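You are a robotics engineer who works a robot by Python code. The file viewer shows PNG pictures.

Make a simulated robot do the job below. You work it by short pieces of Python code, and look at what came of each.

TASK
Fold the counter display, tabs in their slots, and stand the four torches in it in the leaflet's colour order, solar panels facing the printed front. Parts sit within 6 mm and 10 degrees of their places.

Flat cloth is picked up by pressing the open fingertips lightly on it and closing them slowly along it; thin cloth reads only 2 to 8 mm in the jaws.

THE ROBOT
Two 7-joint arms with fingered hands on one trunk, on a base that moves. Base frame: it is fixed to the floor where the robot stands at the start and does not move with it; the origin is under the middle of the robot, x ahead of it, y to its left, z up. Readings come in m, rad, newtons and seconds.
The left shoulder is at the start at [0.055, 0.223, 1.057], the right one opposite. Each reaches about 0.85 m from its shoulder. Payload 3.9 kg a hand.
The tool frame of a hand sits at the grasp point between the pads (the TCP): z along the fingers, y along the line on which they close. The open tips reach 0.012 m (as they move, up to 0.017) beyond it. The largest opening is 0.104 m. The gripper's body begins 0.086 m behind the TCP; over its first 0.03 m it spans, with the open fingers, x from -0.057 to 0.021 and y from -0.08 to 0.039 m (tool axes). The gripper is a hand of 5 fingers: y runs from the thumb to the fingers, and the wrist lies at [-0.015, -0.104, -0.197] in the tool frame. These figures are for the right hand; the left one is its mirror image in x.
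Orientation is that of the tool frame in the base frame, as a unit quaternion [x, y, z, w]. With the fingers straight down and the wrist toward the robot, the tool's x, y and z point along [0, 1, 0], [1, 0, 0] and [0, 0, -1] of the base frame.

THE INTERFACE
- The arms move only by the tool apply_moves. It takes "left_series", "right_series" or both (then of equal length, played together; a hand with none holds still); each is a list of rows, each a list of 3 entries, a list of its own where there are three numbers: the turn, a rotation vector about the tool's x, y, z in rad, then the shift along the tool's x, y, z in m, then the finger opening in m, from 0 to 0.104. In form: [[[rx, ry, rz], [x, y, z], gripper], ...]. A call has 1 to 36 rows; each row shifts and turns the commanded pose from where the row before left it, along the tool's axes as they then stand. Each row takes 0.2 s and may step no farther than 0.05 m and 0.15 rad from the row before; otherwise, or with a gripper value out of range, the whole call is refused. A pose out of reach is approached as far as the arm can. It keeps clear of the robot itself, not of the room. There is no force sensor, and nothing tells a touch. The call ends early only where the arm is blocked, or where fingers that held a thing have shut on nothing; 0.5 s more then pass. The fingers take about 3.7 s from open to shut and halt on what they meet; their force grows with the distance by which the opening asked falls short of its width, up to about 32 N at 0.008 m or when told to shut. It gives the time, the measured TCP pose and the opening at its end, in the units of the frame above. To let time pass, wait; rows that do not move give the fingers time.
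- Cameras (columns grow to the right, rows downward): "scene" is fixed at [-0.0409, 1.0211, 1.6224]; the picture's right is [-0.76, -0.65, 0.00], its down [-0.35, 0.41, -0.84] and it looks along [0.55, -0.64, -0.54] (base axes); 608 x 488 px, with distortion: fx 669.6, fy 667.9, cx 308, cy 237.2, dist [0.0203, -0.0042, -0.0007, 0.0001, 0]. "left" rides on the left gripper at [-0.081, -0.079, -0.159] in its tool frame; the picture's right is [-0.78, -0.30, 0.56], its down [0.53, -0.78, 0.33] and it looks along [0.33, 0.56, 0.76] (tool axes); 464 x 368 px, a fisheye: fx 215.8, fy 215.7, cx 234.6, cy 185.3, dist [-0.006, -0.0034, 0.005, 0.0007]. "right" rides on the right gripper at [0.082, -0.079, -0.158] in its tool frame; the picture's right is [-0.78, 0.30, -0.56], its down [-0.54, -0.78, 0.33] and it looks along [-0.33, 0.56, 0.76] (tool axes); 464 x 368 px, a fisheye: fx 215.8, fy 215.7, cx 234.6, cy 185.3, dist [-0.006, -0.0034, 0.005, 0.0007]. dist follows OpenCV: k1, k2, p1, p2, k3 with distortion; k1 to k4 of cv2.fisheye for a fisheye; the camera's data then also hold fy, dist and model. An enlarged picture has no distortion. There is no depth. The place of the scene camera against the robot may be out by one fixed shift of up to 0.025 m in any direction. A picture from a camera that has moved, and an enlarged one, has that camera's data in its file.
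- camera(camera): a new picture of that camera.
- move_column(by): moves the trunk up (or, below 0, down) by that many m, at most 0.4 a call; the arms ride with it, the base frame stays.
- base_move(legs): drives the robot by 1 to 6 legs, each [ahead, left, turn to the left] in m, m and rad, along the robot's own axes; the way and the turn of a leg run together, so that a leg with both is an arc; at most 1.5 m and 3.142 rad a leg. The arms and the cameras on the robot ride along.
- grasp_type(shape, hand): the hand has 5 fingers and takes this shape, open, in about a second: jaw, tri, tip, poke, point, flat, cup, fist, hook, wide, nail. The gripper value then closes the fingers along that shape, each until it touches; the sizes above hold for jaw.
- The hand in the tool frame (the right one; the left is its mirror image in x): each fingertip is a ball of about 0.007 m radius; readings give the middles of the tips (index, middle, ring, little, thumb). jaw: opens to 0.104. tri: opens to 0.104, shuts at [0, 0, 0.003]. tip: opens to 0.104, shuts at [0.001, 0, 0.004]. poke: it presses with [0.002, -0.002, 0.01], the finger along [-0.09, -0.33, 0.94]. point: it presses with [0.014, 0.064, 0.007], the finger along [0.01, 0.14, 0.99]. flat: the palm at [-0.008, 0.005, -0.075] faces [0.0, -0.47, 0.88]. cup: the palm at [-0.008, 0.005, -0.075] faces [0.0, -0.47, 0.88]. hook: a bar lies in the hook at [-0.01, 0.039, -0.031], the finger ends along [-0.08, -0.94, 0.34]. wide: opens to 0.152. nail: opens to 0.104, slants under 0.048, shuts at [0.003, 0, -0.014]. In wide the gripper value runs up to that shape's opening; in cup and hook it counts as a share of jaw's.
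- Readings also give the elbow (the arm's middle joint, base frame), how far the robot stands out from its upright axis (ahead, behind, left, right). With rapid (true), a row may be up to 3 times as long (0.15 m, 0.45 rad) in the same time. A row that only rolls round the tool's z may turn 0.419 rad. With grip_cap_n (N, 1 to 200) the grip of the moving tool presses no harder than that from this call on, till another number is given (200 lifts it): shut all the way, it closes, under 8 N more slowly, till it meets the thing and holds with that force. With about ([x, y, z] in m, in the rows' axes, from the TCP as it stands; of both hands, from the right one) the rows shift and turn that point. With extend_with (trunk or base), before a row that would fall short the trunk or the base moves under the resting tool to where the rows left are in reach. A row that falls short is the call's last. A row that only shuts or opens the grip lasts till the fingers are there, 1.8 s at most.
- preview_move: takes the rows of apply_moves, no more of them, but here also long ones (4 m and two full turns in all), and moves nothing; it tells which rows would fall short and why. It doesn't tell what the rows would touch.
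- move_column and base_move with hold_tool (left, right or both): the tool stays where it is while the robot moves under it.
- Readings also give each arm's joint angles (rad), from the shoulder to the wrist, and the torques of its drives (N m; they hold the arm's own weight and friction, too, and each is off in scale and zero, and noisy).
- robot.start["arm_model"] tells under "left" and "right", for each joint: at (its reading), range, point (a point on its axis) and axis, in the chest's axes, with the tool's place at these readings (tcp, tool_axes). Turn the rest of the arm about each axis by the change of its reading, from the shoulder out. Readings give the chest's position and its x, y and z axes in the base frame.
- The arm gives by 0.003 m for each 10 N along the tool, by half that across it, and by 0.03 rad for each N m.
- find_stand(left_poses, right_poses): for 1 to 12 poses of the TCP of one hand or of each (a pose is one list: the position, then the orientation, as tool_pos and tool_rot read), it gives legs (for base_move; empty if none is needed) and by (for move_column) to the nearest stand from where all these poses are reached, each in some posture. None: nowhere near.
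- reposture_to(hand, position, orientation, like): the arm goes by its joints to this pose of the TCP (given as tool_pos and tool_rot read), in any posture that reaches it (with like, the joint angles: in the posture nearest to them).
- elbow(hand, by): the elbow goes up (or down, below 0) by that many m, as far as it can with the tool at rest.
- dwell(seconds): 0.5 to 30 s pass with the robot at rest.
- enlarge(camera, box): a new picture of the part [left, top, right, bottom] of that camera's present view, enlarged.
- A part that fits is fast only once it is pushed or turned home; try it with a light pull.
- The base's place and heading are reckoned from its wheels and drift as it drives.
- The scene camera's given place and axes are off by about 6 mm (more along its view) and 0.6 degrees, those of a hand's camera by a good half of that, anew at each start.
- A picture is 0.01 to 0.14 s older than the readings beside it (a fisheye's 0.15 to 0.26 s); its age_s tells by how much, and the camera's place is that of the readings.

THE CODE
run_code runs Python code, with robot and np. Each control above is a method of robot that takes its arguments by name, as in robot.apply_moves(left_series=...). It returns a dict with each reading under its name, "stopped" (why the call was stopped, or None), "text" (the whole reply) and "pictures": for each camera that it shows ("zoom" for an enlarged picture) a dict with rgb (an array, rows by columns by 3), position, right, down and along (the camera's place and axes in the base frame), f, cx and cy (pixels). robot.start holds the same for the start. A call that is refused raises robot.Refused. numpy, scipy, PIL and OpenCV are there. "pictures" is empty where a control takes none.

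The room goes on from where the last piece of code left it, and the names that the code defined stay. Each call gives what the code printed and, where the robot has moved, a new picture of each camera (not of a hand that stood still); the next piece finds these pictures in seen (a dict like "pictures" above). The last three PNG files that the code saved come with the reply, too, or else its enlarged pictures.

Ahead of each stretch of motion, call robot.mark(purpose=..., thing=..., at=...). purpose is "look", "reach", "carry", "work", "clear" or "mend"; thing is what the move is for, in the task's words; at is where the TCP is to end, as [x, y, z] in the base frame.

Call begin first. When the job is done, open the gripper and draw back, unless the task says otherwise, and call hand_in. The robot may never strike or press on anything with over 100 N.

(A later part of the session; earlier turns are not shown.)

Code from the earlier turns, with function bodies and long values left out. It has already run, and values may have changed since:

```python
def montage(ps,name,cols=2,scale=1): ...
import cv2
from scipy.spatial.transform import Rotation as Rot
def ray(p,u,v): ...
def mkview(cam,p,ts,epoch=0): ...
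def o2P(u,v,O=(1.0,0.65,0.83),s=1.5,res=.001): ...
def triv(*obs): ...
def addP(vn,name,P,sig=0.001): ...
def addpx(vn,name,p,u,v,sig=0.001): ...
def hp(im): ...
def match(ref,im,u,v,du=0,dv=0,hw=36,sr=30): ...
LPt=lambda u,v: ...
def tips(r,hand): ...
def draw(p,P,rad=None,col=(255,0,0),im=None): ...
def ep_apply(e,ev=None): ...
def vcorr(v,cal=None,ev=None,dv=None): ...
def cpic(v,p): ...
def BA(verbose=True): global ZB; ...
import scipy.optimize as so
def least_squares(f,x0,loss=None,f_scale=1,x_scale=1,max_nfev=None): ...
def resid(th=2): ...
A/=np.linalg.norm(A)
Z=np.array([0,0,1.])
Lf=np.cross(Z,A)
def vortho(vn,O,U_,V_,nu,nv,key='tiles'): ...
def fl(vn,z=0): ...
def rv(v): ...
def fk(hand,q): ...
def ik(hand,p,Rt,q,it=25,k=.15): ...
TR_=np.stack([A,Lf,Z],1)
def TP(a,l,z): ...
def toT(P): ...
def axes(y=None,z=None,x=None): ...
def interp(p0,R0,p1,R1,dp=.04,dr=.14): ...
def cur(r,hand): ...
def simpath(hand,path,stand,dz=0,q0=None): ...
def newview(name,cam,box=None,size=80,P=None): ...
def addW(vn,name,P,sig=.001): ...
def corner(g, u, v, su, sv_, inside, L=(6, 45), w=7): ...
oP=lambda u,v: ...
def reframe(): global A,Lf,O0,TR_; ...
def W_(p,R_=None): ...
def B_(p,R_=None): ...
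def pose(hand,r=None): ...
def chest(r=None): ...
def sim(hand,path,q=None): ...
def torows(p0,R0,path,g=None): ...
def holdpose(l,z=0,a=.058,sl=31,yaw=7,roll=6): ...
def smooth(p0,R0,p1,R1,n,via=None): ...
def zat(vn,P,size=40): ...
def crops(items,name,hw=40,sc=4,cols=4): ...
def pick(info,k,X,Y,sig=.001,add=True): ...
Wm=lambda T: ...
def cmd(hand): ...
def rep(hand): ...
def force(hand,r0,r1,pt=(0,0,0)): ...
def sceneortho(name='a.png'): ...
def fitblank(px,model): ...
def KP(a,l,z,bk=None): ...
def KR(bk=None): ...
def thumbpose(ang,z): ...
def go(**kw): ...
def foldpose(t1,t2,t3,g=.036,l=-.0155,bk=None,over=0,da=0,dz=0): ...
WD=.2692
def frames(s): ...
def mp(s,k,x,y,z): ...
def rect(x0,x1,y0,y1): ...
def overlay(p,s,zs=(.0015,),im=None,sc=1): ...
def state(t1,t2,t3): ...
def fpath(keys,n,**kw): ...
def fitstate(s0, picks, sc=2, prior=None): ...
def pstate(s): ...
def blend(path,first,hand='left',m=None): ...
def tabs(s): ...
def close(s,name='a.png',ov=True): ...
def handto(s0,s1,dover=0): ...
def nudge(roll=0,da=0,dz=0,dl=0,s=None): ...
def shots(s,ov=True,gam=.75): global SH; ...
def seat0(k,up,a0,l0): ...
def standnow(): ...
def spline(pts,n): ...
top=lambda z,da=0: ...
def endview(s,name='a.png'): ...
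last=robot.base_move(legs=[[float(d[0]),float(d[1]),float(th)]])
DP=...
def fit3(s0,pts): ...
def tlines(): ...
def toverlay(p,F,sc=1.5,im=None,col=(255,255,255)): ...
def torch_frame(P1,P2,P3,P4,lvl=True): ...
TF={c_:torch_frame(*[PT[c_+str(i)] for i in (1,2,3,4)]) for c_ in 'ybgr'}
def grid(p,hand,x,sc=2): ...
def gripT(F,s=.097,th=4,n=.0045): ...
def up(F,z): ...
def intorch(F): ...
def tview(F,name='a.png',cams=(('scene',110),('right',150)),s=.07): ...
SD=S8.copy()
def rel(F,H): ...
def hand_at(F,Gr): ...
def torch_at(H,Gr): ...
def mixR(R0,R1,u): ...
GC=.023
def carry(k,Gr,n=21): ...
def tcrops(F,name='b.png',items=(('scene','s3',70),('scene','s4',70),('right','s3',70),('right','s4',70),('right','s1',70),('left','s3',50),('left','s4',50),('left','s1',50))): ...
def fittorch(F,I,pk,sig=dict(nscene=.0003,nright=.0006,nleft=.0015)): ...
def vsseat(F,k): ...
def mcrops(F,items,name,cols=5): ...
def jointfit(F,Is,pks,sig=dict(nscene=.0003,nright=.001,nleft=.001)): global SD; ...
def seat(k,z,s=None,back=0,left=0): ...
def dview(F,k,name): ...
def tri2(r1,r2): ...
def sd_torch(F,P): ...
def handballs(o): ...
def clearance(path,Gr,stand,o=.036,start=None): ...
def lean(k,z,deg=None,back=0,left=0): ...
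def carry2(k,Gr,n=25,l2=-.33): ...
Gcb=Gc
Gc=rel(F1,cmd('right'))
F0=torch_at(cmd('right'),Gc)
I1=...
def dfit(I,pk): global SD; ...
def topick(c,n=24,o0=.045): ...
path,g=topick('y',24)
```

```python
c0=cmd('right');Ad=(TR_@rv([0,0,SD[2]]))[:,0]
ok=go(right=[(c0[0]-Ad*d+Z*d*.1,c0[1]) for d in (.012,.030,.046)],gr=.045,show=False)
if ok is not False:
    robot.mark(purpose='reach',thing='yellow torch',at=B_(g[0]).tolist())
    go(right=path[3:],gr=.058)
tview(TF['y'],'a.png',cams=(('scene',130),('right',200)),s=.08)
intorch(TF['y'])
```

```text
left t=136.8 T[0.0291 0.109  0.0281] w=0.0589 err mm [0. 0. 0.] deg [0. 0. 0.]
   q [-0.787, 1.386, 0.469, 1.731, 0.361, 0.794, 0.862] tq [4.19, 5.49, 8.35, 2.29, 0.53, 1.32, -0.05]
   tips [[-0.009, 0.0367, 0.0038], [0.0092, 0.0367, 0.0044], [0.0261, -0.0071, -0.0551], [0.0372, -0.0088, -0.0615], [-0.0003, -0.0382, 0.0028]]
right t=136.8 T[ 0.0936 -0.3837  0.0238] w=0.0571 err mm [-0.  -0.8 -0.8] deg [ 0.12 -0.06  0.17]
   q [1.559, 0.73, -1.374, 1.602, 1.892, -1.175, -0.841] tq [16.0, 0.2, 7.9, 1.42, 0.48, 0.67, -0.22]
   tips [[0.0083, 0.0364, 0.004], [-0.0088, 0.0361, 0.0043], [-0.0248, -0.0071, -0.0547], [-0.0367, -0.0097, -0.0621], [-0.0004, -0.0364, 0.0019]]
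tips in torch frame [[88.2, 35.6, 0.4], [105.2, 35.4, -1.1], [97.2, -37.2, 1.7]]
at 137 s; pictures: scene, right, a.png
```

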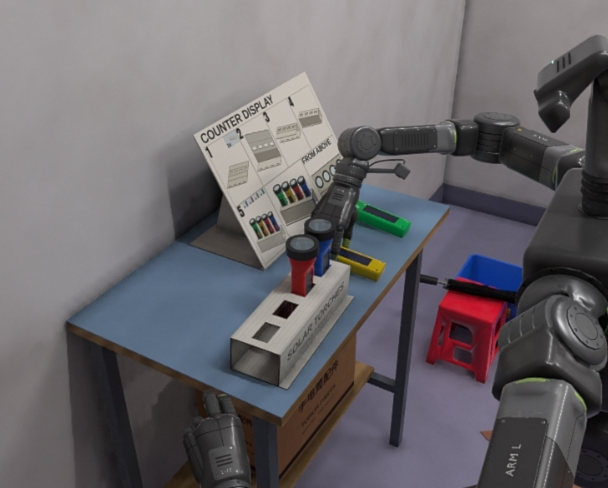

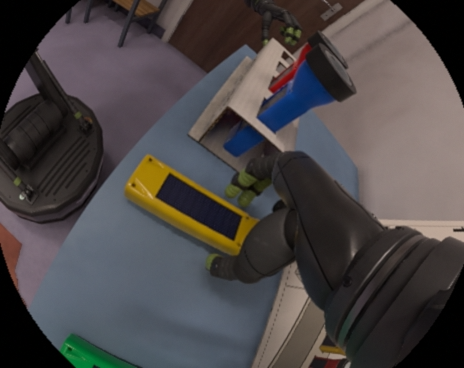

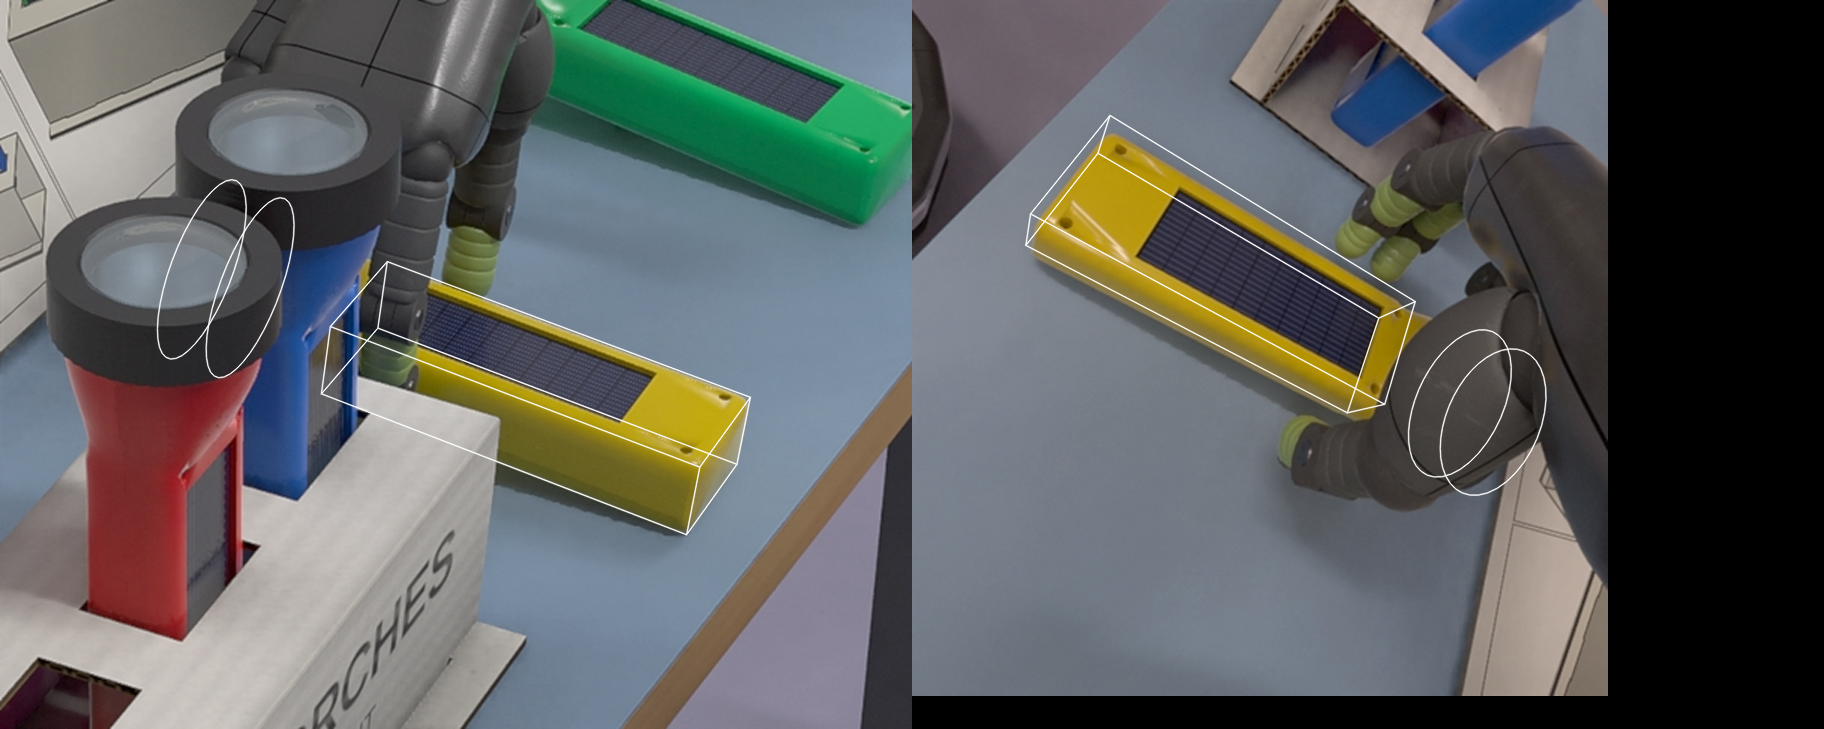

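```python
go(right=[g],gr=GC)
Gr=rel(TF['y'],pose('right'));print(Gr[0],Gc[0],Gcb[0],np.degrees(Rot.from_matrix(Gr[1]@Gc[1].T).as_rotvec()))
out=[]
for cam,P,size in (('right',seat(3,.03)[0],110),('scene',seat(2,.09)[0]-Lf*.03,70),('left',seat(2,.10)[0]-Lf*.03,62)):
    v=newview('n'+cam,cam);p=SH[cam]=cpic(v,zat('n'+cam,P,size));p['rgb']=np.clip((p['rgb']/255.)**.7*290,0,255).astype(np.uint8)
    im=toverlay(p,seat(3,0),sc=1.25);im=toverlay(p,seat(2,0),sc=1.25,im=im);out.append(im)
montage(out,'a.png',cols=3)
montage([cv2.resize(SH[c]['rgb'],None,fx=1.25,fy=1.25,interpolation=cv2.INTER_CUBIC) for c in ('right','scene','left')],'b.png',cols=3)
```

```text
left t=138.2 T[0.0289 0.1091 0.028 ] w=0.0589 err mm [0. 0. 0.] deg [0. 0. 0.]
   q [-0.787, 1.386, 0.468, 1.731, 0.361, 0.794, 0.862] tq [4.54, 5.28, 8.2, 2.5, 0.57, 1.33, -0.07]
   tips [[-0.009, 0.0367, 0.0038], [0.0092, 0.0367, 0.0044], [0.0261, -0.0071, -0.0551], [0.0372, -0.0088, -0.0615], [-0.0003, -0.0382, 0.0028]]
right t=138.2 T[ 0.0934 -0.3836  0.0242] w=0.0315 err mm [-0.2 -0.6 -0.4] deg [-0.   -0.16  0.17]
   q [1.56, 0.731, -1.374, 1.602, 1.892, -1.175, -0.84] tq [16.11, -0.55, 7.96, 1.06, 0.62, 0.63, -0.16]
   tips [[0.0085, 0.0239, 0.0036], [-0.0104, 0.0255, 0.0039], [-0.0249, -0.007, -0.0606], [-0.0359, -0.0077, -0.0674], [-0.0001, -0.0253, 0.0028]]
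[ 0.0967 -0.0006  0.0041] [0.094  0.0013 0.0007] [0.0952 0.0001 0.0024] [ 0.5197 -0.1947  1.2908]
at 138 s; pictures: scene, right
```

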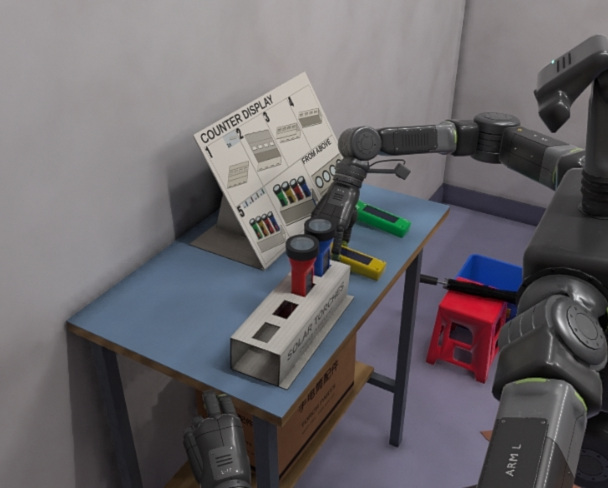

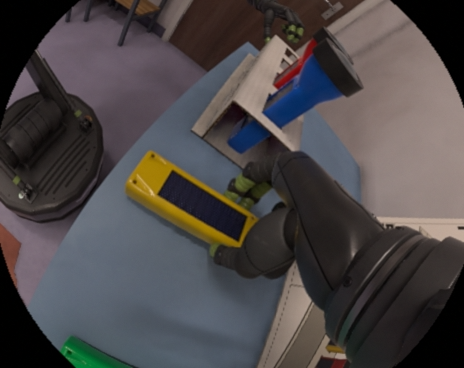

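View /workdir/runs/start0/a.png

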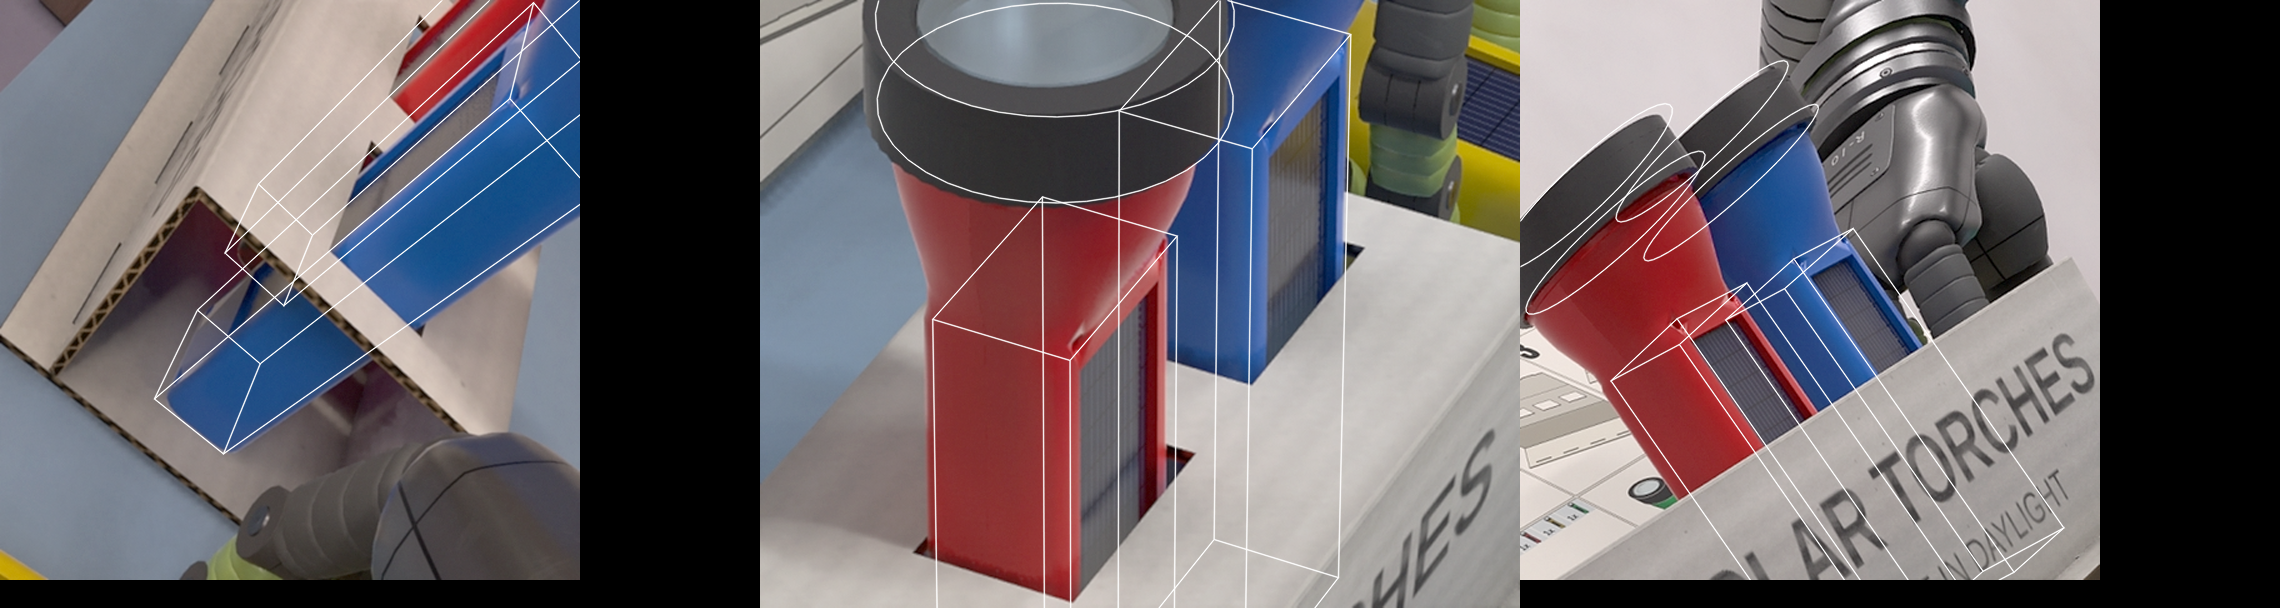

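View /workdir/runs/start0/b.png

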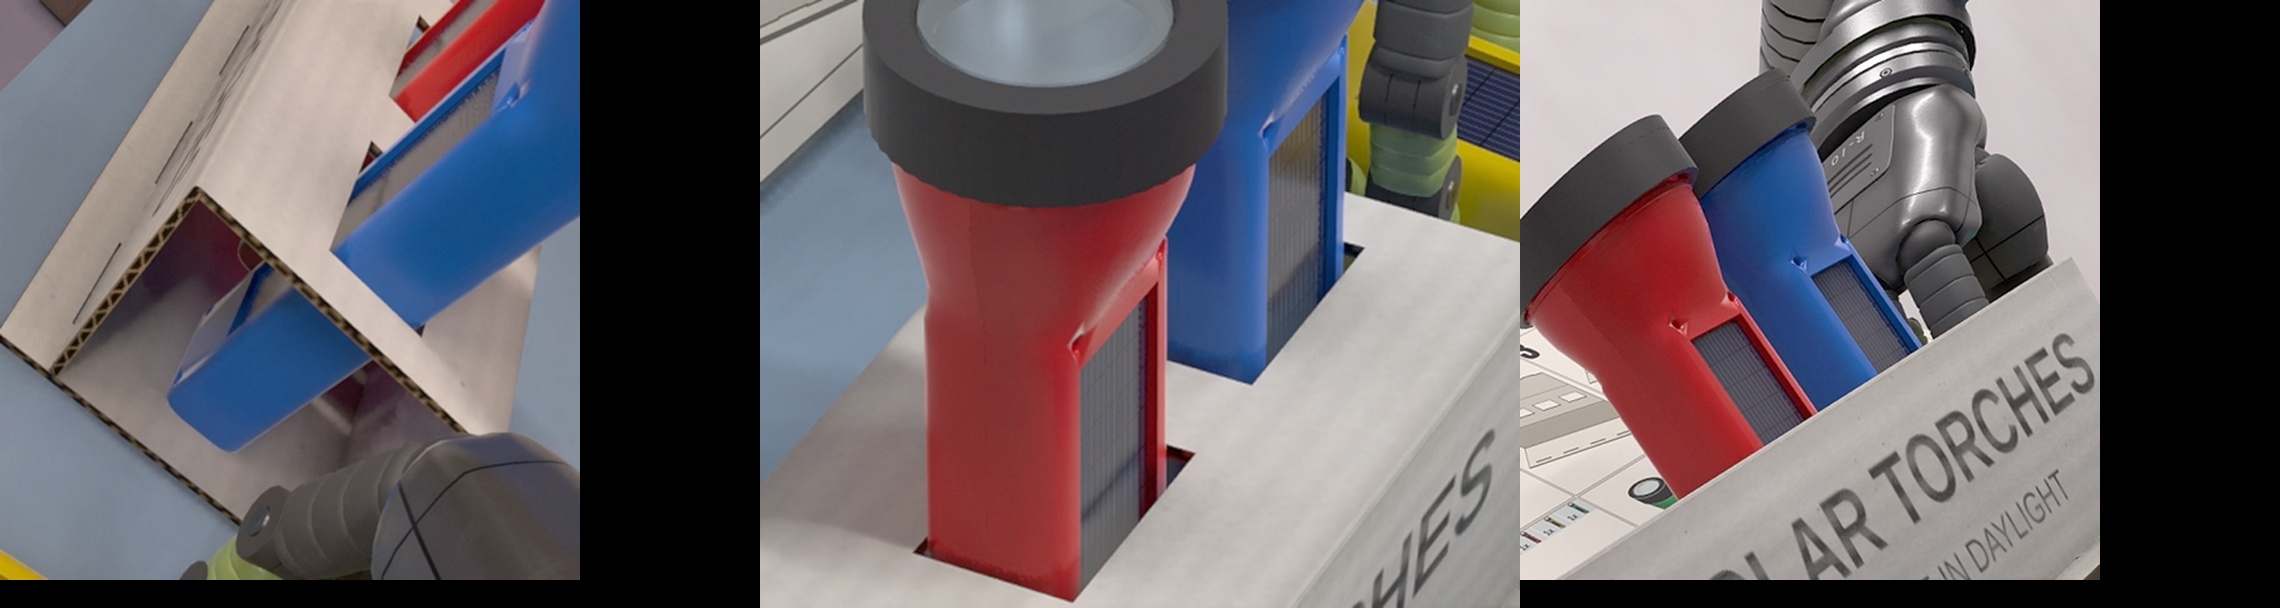

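```python
R0=TR_@rv([0,0,SD[2]]);P0=mp(SD,0,0,-WD,0)
def onend(u,v):
    o,d=ray(SH['right'],(u+.5)/1.25-.5,(v+.5)/1.25-.5);t=((P0-o)@R0[:,1])/(d@R0[:,1]);return ((o+d*t-P0)@R0*1000).round(1)
for n,uv in dict(lip=(2,332),wallfoot_out=(51,367),walltop_out=(194,187),wallfoot_in=(61,374),walltop_in=(199,201),base=(225,503),top1=(210,192),top2=(470,432)).items(): print(n,onend(*uv))
Gn=(np.array([.0955,.0006,.0012]),mixR(Gc[1],Gcb[1],.4))
def carry3(k,Gr,n=22):
    c=cmd('right');pre=hand_at(lean(k,.081),Gr);lp=toT(pre[0])[1]
    w1=(c[0]+Z*.07-A*.008,mixR(c[1],pre[1],.05))
    w2=(TP(.072,-.335,.228),mixR(c[1],pre[1],.30))
    w3=(TP(.054,lp-.017,.234),mixR(c[1],pre[1],.58))
    return spline([c,w1,w2,w3,up(pre,.008)],n)+[pre]
path=carry3(1,Gn,23)
clearance(path,Gn,[seat(3,0),seat(2,0)])
ins=[hand_at(lean(1,z),Gn) for z in np.linspace(.07,0,8)]
print(robot.preview_move(right_series=torows(*cmd('right'),path+ins,GC))['text'][:100])
```

```text
lip [2.4 0.  4.6]
wallfoot_out [16.2 -0.   5.4]
walltop_out [12.2  0.  70.8]
wallfoot_in [19.1 -0.   5.6]
walltop_in [14.6  0.  69.3]
base [72.9 -0.   5. ]
top1 [15.   0.  72.4]
top2 [90.3  0.  72.2]
[0.092, -0.383, 0.042] step 0.017 0.012 hand 48 torch 83 tail [-0.003, -0.39, 0.03]
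[0.09, -0.384, 0.06] step 0.019 0.018 hand 49 torch 83 tail [-0.004, -0.39, 0.046]
[0.087, -0.383, 0.08] step 0.02 0.024 hand 48 torch 83 tail [-0.006, -0.39, 0.064]
[0.085, -0.383, 0.101] step 0.021 0.03 hand 43 torch 82 tail [-0.008, -0.39, 0.082]
[0.082, -0.38, 0.126] step 0.025 0.043 hand 35 torch 74 tail [-0.01, -0.387, 0.103]
[0.08, -0.374, 0.154] step 0.029 0.057 hand 33 torch 64 tail [-0.011, -0.382, 0.126]
[0.078, -0.366, 0.182] step 0.029 0.067 hand 37 torch 56 tail [-0.011, -0.374, 0.148]
[0.076, -0.356, 0.207] step 0.027 0.073 hand 41 torch 51 tail [-0.01, -0.364, 0.166]
[0.074, -0.344, 0.223] step 0.021 0.072 hand 45 torch 49 tail [-0.009, -0.353, 0.177]
[0.071, -0.33, 0.229] step 0.015 0.065 hand 48 torch 42 tail [-0.009, -0.34, 0.177]
[0.068, -0.305, 0.23] step 0.025 0.058 hand 47 torch 30 tail [-0.009, -0.315, 0.174]
[0.064, -0.271, 0.231] step 0.035 0.055 hand 48 torch 24 tail [-0.01, -0.281, 0.171]
[0.06, -0.231, 0.232] step 0.04 0.054 hand 49 torch 24 tail [-0.01, -0.241, 0.168]
[0.057, -0.193, 0.233] step 0.039 0.056 hand 49 torch 21 tail [-0.009, -0.203, 0.165]
[0.054, -0.16, 0.234] step 0.032 0.061 hand 51 torch 19 tail [-0.007, -0.171, 0.162]
[0.054, -0.139, 0.234] step 0.021 0.067 hand 59 torch 20 tail [-0.003, -0.151, 0.158]
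[0.054, -0.131, 0.234] step 0.008 0.076 hand 60 torch 24 tail [0.004, -0.143, 0.154]
[0.055, -0.126, 0.229] step 0.006 0.089 hand 58 torch 23 tail [0.012, -0.139, 0.145]
[0.056, -0.122, 0.222] step 0.008 0.097 hand 53 torch 23 tail [0.021, -0.135, 0.134]
[0.057, -0.12, 0.213] step 0.01 0.102 hand 46 torch 23 tail [0.031, -0.133, 0.122]
[0.058, -0.118, 0.203] step 0.01 0.102 hand 37 torch 24 tail [0.042, -0.131, 0.11]
[0.059, -0.117, 0.193] step 0.01 0.1 hand 28 torch 26 tail [0.052, -0.13, 0.099]
[0.06, -0.116, 0.183] step 0.009 0.094 hand 20 torch 28 tail [0.062, -0.13, 0.089]
[0.06, -0.116, 0.175] step 0.008 0.0 hand 15 torch 29 tail [0.062, -0.13, 0.081]
every row is in reach
right fingertips at the last pose, as now bent (base frame): [[0.56, 0.41, 0.9
at 138 s; pictures: scene
```

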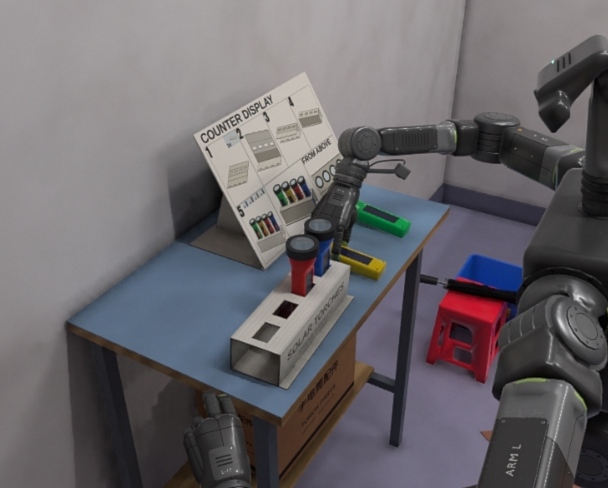

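```python
robot.mark(purpose='carry',thing='yellow torch',at=B_(hand_at(seat(1,0),Gn)[0]).tolist())
go(right=path,gr=GC)
F0=torch_at(cmd('right'),Gn)
tview(F0,'a.png',cams=(('scene',120),('right',170)),s=.05)
newview('nleft','left')
I1=mcrops(F0,[('scene','s3',70),('scene','s4',70),('right','s3',70),('right','s4',70),('right','s1',70),('left','s3',50),('left','s4',50),('scene','FR1',70),('scene','FL1',70),('scene','BL1',70),('scene','FL0',70),('right','FL1',90),('right','FR1',90),('right','BL1',90),('right','BR1',90),('right','FL0',90),('right','FR0',90),('left','D6',50),('scene','s1',70),('right','FR2',90)],'b.png')
```

```text
left t=143.4 T[0.0289 0.1092 0.0279] w=0.0589 err mm [0. 0. 0.] deg [0. 0. 0.]
   q [-0.794, 1.381, 0.485, 1.74, 0.351, 0.787, 0.871] tq [4.78, 6.0, 8.52, 2.59, 0.62, 1.31, -0.04]
   tips [[-0.009, 0.0367, 0.0038], [0.0092, 0.0367, 0.0044], [0.0261, -0.0071, -0.0551], [0.0372, -0.0088, -0.0615], [-0.0003, -0.0382, 0.0028]]
right t=143.4 T[ 0.0601 -0.1152  0.175 ] w=0.0303 err mm [ 0.3  1.3 -0.3] deg [-0.01  0.08  0.01]
   q [1.925, 0.068, -1.785, 2.056, 0.14, -1.255, 0.185] tq [14.41, -0.31, 8.07, -1.09, -1.27, -0.21, -0.11]
   tips [[0.0085, 0.0239, 0.0036], [-0.0078, 0.0258, 0.0049], [-0.0253, -0.004, -0.0651], [-0.0372, -0.006, -0.0716], [-0.003, -0.0249, 0.0022]]
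at 143 s; pictures: scene, right, a.png, b.png
```

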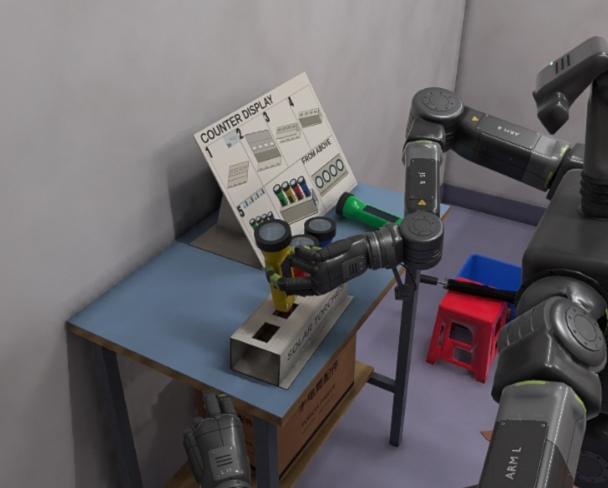

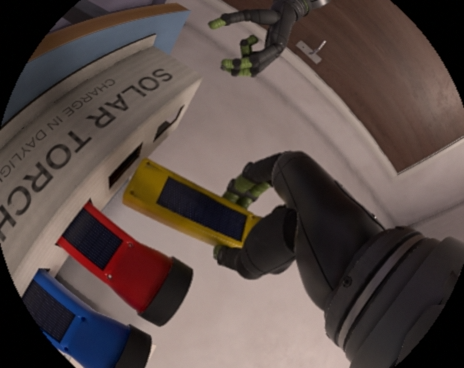

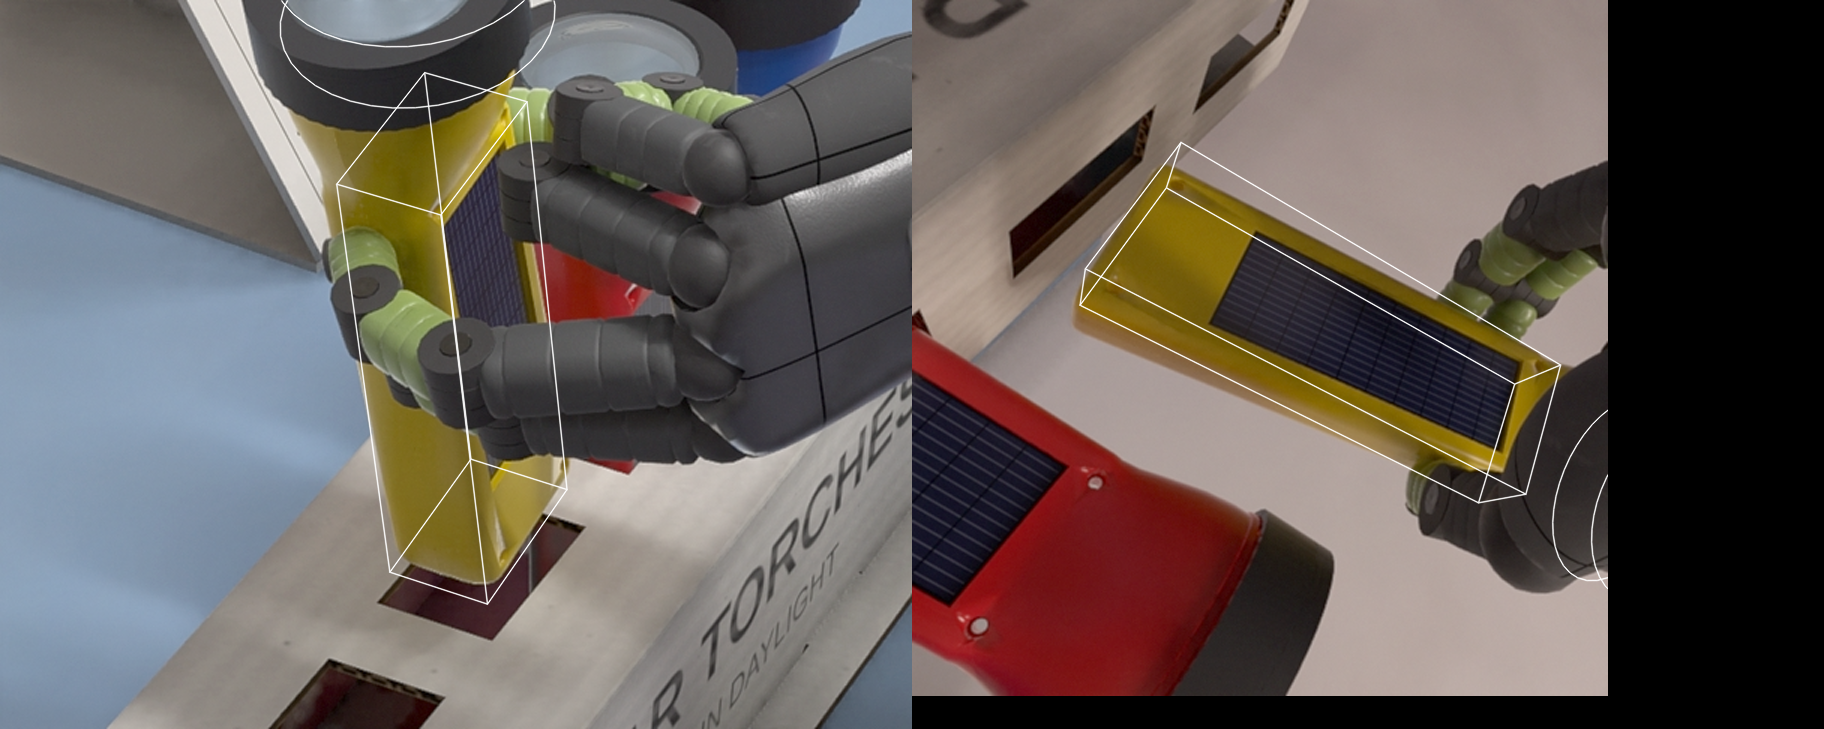

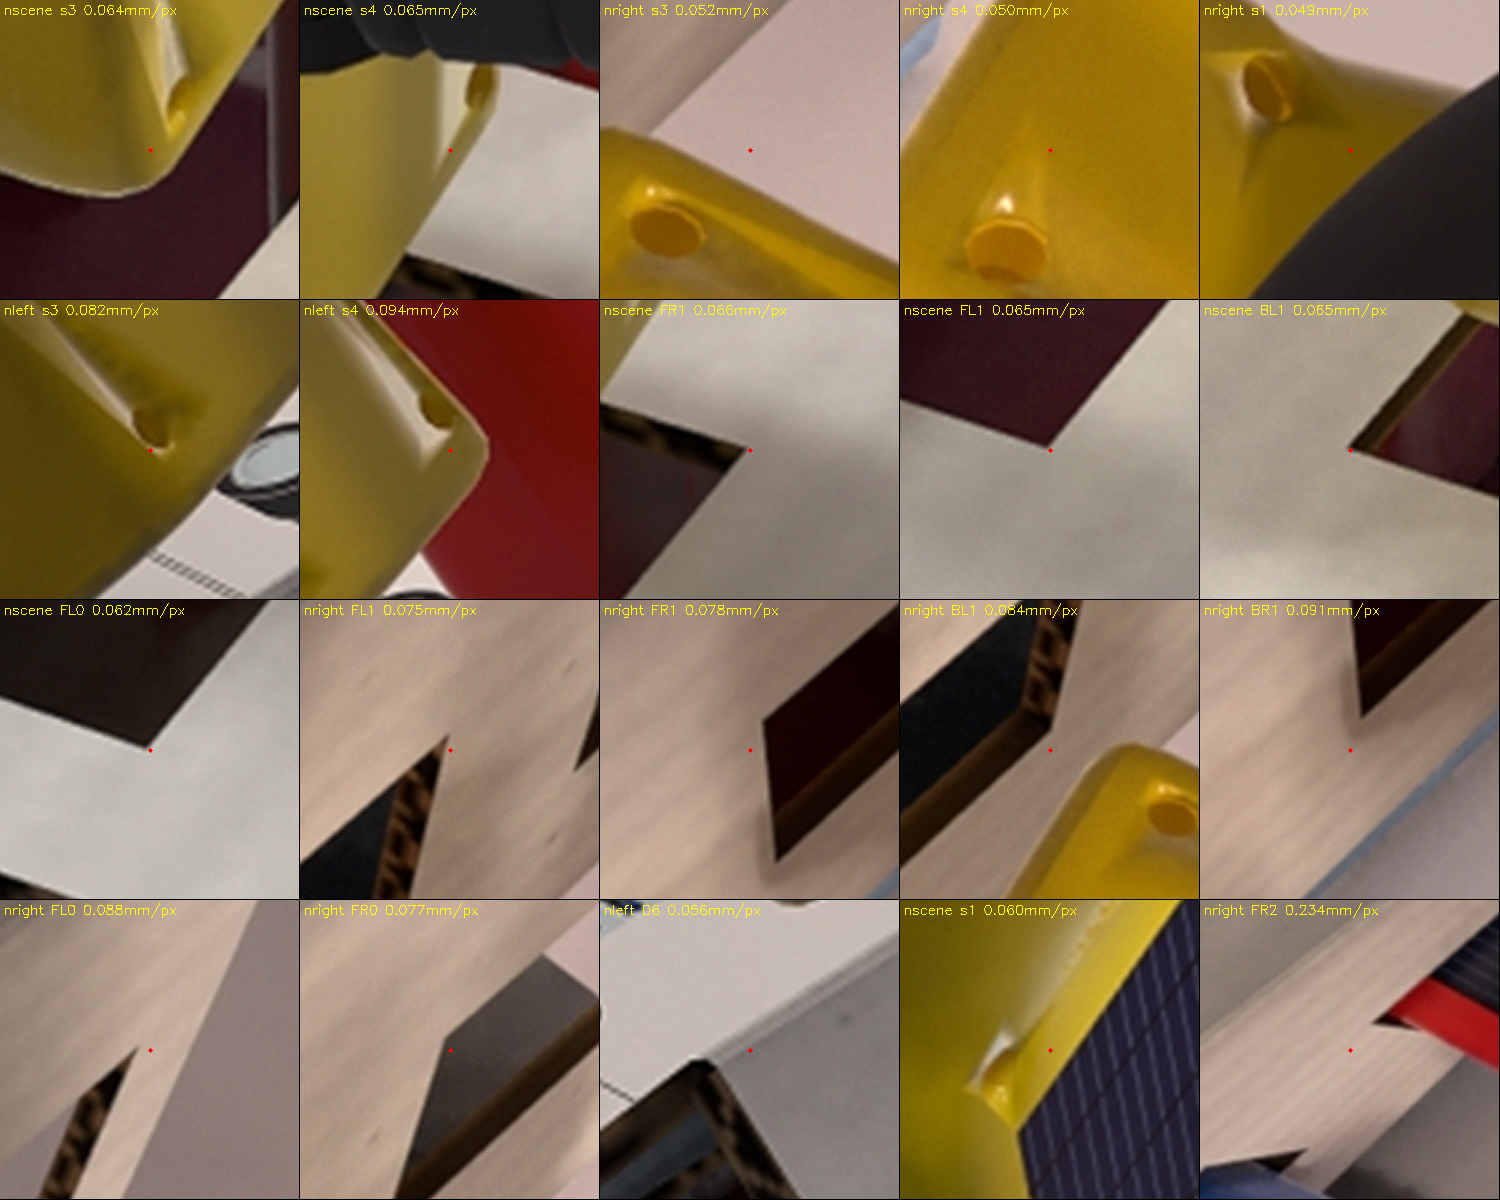

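```python
F1=jointfit(F0,[I1],[{0:(180,105),1:(479,88),2:(667,229),3:(1007,250),4:(1268,88),5:(153,428),6:(436,410),7:(749,448),8:(1049,449),9:(1348,449),10:(149,749),11:(448,736),12:(763,721),13:(1053,728),14:(1362,719),15:(139,1046),16:(443,1040),17:(710,1064),18:(997,1070),19:(1372,1022)}])
vsseat(F1,1);vsseat(lean(1,.081),1)
tview(F1,'a.png',cams=(('scene',140),('left',110)),s=.09)
```

```text
res/sig [3.2 3.6 1.2 2.  1.  0.3 0.3 1.9 1.7 1.6 1.9 0.5 0.8 1.1 0.6 0.8 0.8 0.4 0.9 1.2] sd [0.2 0.3 0.1]
right cam [-5.  -1.4  2.3] [-0.21 -0.02 -0.44] display [-0.2  0.8 -1.2]
tail vs hole middle (back,left,up) mm [ 1.  -5.1 82.5] turn about (back,left,up) deg [-12.1   0.7  -0.3]
tail vs hole middle (back,left,up) mm [-0.   1.7 80.9] turn about (back,left,up) deg [-8. -0. -0.]
at 143 s; pictures: a.png
```

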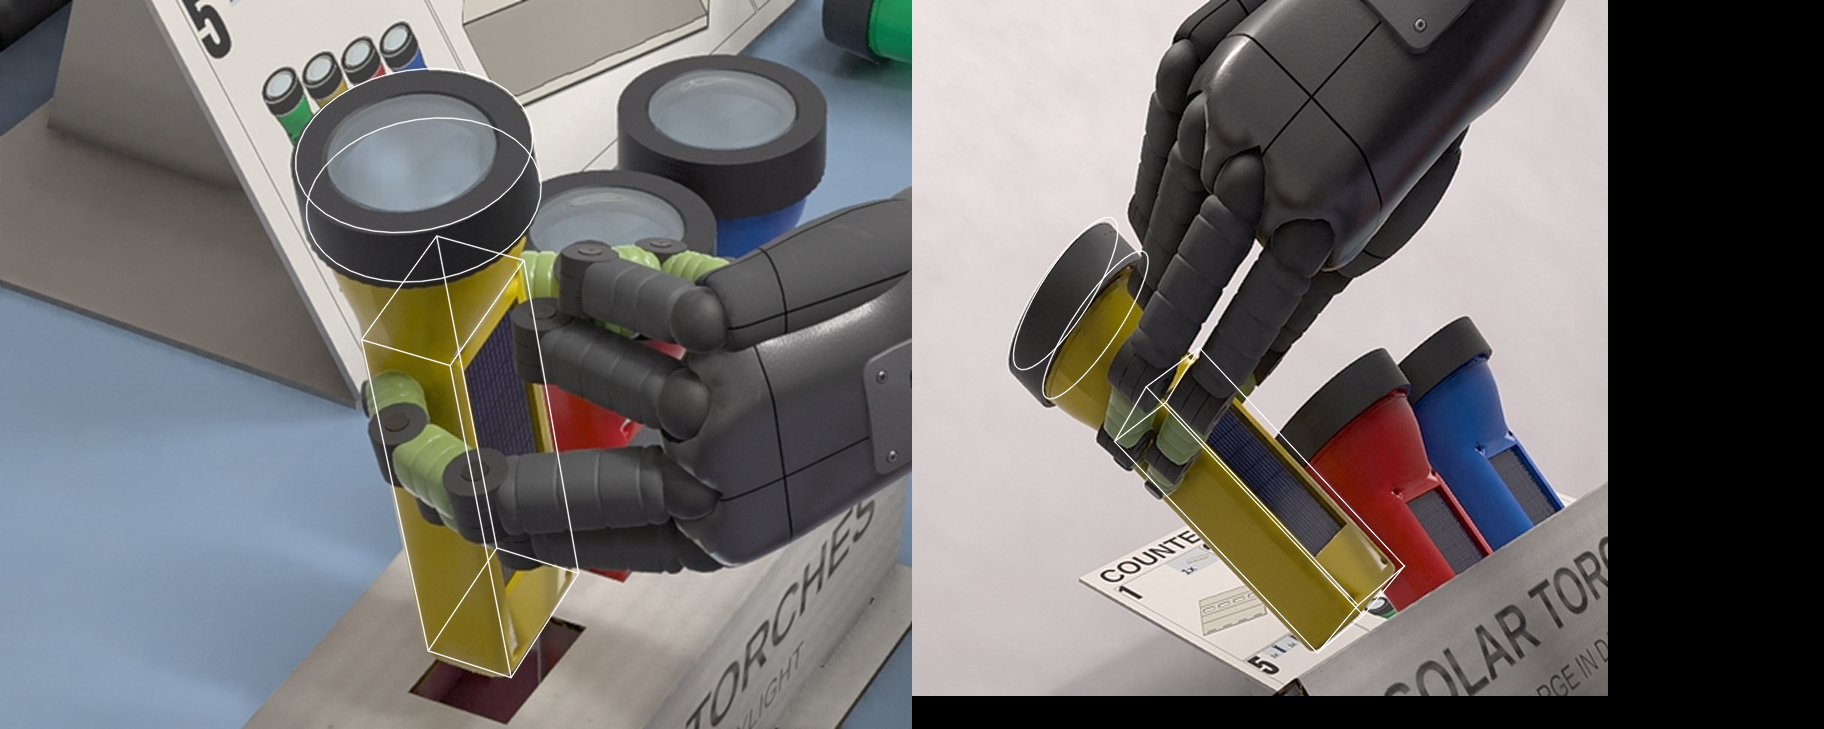

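```python
Gcr=Gc;Gc=rel(F1,cmd('right'))
e1=hand_at(lean(1,.080,deg=9),Gc)
ent=[e1]+[hand_at(lean(1,z),Gc) for z in (.077,.073,.067,.060)]
clearance(ent+[hand_at(lean(1,z),Gc) for z in (.05,.04,.03,.02,.01,0)],Gc,[seat(2,0)])
r0=last
go(right=ent,gr=GC)
F0=torch_at(cmd('right'),Gc)
tview(F0,'a.png',cams=(('scene',120),('right',170)),s=.07)
dview(None,1,'b.png')
print(force('right',r0,last))
```

```text
[0.058, -0.115, 0.174] step 0.003 0.056 hand 14 torch 25 tail [0.062, -0.129, 0.08]
[0.058, -0.117, 0.171] step 0.004 0.017 hand 12 torch 29 tail [0.062, -0.13, 0.077]
[0.058, -0.118, 0.167] step 0.004 0.0 hand 11 torch 28 tail [0.062, -0.131, 0.073]
[0.058, -0.119, 0.161] step 0.006 0.0 hand 10 torch 27 tail [0.062, -0.131, 0.067]
[0.058, -0.119, 0.154] step 0.007 0.0 hand 9 torch 26 tail [0.062, -0.132, 0.06]
[0.058, -0.121, 0.144] step 0.01 0.0 hand 8 torch 25 tail [0.062, -0.134, 0.05]
[0.058, -0.123, 0.134] step 0.01 0.008 hand 9 torch 24 tail [0.062, -0.135, 0.04]
[0.058, -0.126, 0.125] step 0.01 0.041 hand 9 torch 22 tail [0.062, -0.135, 0.03]
[0.058, -0.129, 0.115] step 0.01 0.041 hand 6 torch 15 tail [0.062, -0.134, 0.02]
[0.058, -0.131, 0.105] step 0.01 0.041 hand 4 torch 10 tail [0.062, -0.132, 0.01]
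[0.058, -0.131, 0.095] step 0.01 0.008 hand 4 torch 9 tail [0.062, -0.131, 0.0]
left t=144.9 T[0.026  0.1085 0.0285] w=0.0589 err mm [0. 0. 0.] deg [0. 0. 0.]
   q [-0.789, 1.386, 0.473, 1.735, 0.36, 0.792, 0.864] tq [4.29, 5.66, 8.75, 2.94, 0.47, 1.29, 0.0]
   tips [[-0.009, 0.0367, 0.0038], [0.0092, 0.0367, 0.0044], [0.0261, -0.0071, -0.0551], [0.0372, -0.0088, -0.0615], [-0.0003, -0.0382, 0.0028]]
right t=144.9 T[ 0.0576 -0.117   0.1641] w=0.0311 err mm [-0.3  2.5 10. ] deg [ 0.79 -0.79 -0.  ]
   q [1.855, 0.086, -1.826, 2.072, -0.026, -1.274, 0.267] tq [5.92, -2.03, -0.31, 0.69, 2.81, 0.99, 0.4]
   tips [[0.0075, 0.0235, 0.004], [-0.0103, 0.0241, 0.004], [-0.0253, -0.004, -0.0651], [-0.0372, -0.006, -0.0716], [-0.0039, -0.0259, 0.002]]
[ 1.5944  0.9097 19.0998]
at 145 s; pictures: scene, right, a.png, b.png
```

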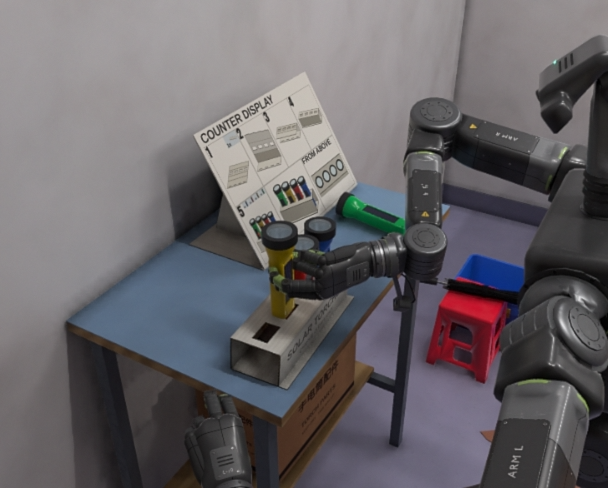

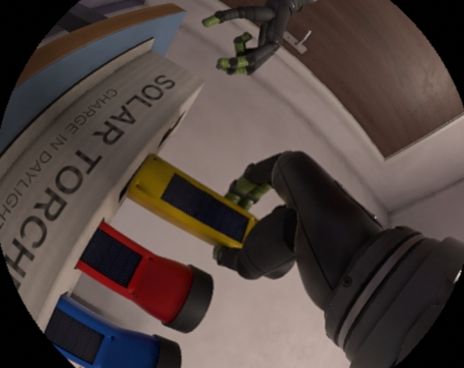

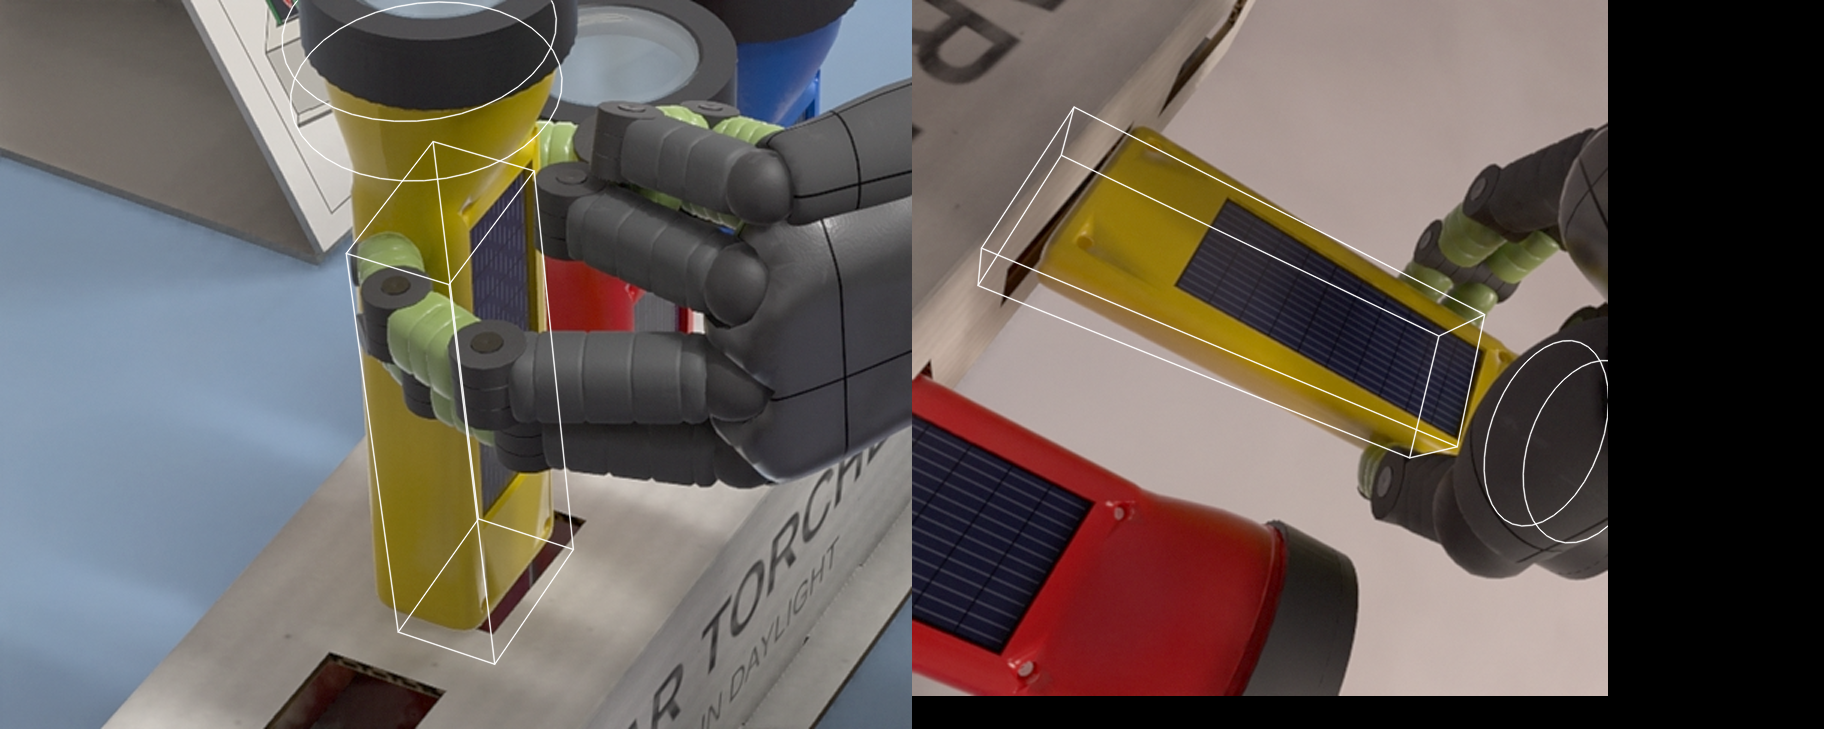

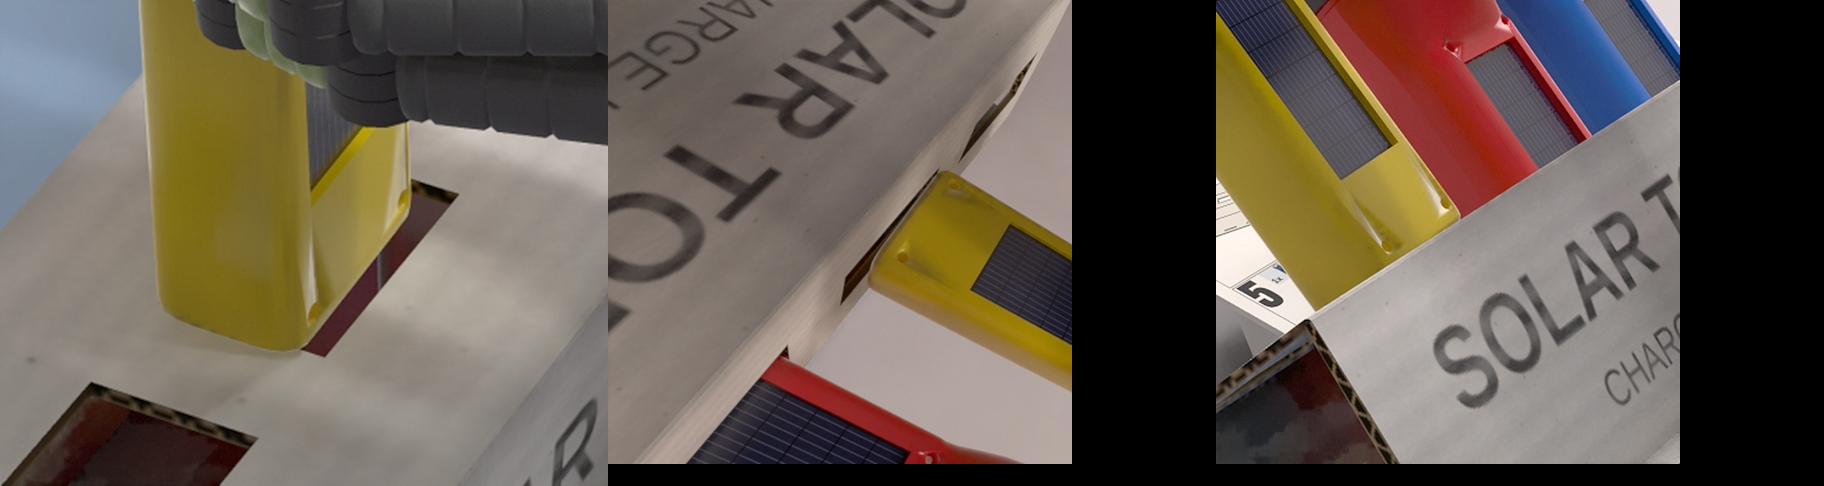

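```python
Gy1=Gc
tgt=hand_at(lean(1,.0765,back=-.0015,left=-.003),Gc)
robot.mark(purpose='mend',thing='yellow torch',at=B_(tgt[0]).tolist())
r1=last
go(right=[hand_at(lean(1,.070),Gc),hand_at(lean(1,.076,left=-.001),Gc),tgt],gr=GC)
F0=torch_at(cmd('right'),Gc)
tview(F0,'a.png',cams=(('scene',140),('right',170)),s=.08)
newview('nleft','left')
items=[('scene','s3',70),('scene','s4',70),('right','s3',70),('right','s4',70),('right','s1',70),('left','s3',50),('left','s4',50),('scene','FR1',70),('scene','FL1',70),('scene','BL1',70),('scene','FL0',70),('right','FL1',90),('right','FR1',90),('right','BL1',90),('right','BR1',90),('right','FL0',90),('right','FR0',90),('left','D6',50),('scene','s1',70),('right','FR2',90)]
I1=mcrops(F0,items,'b.png');print(force('right',r0,last))
```

```text
left t=146.0 T[0.0295 0.1088 0.0286] w=0.0589 err mm [0. 0. 0.] deg [0. 0. 0.]
   q [-0.791, 1.382, 0.478, 1.738, 0.354, 0.787, 0.867] tq [4.93, 5.8, 7.82, 2.26, 0.62, 1.39, -0.06]
   tips [[-0.009, 0.0367, 0.0038], [0.0092, 0.0367, 0.0044], [0.0261, -0.0071, -0.0551], [0.0372, -0.0088, -0.0615], [-0.0003, -0.0382, 0.0028]]
right t=146.0 T[ 0.0557 -0.1198  0.17  ] w=0.0312 err mm [-0.7  0.5 -0.4] deg [-0.12  0.18  0.17]
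   q [1.876, 0.089, -1.801, 2.089, 0.03, -1.276, 0.246] tq [14.38, -0.13, 7.87, 0.23, -1.04, -0.37, -0.22]
   tips [[0.0088, 0.0242, 0.0039], [-0.0089, 0.0249, 0.0043], [-0.0253, -0.004, -0.0651], [-0.0372, -0.006, -0.0716], [-0.0031, -0.0256, 0.0033]]
[ 3.8967  3.6063 -0.1468]
at 146 s; pictures: scene, right, a.png, b.png
```

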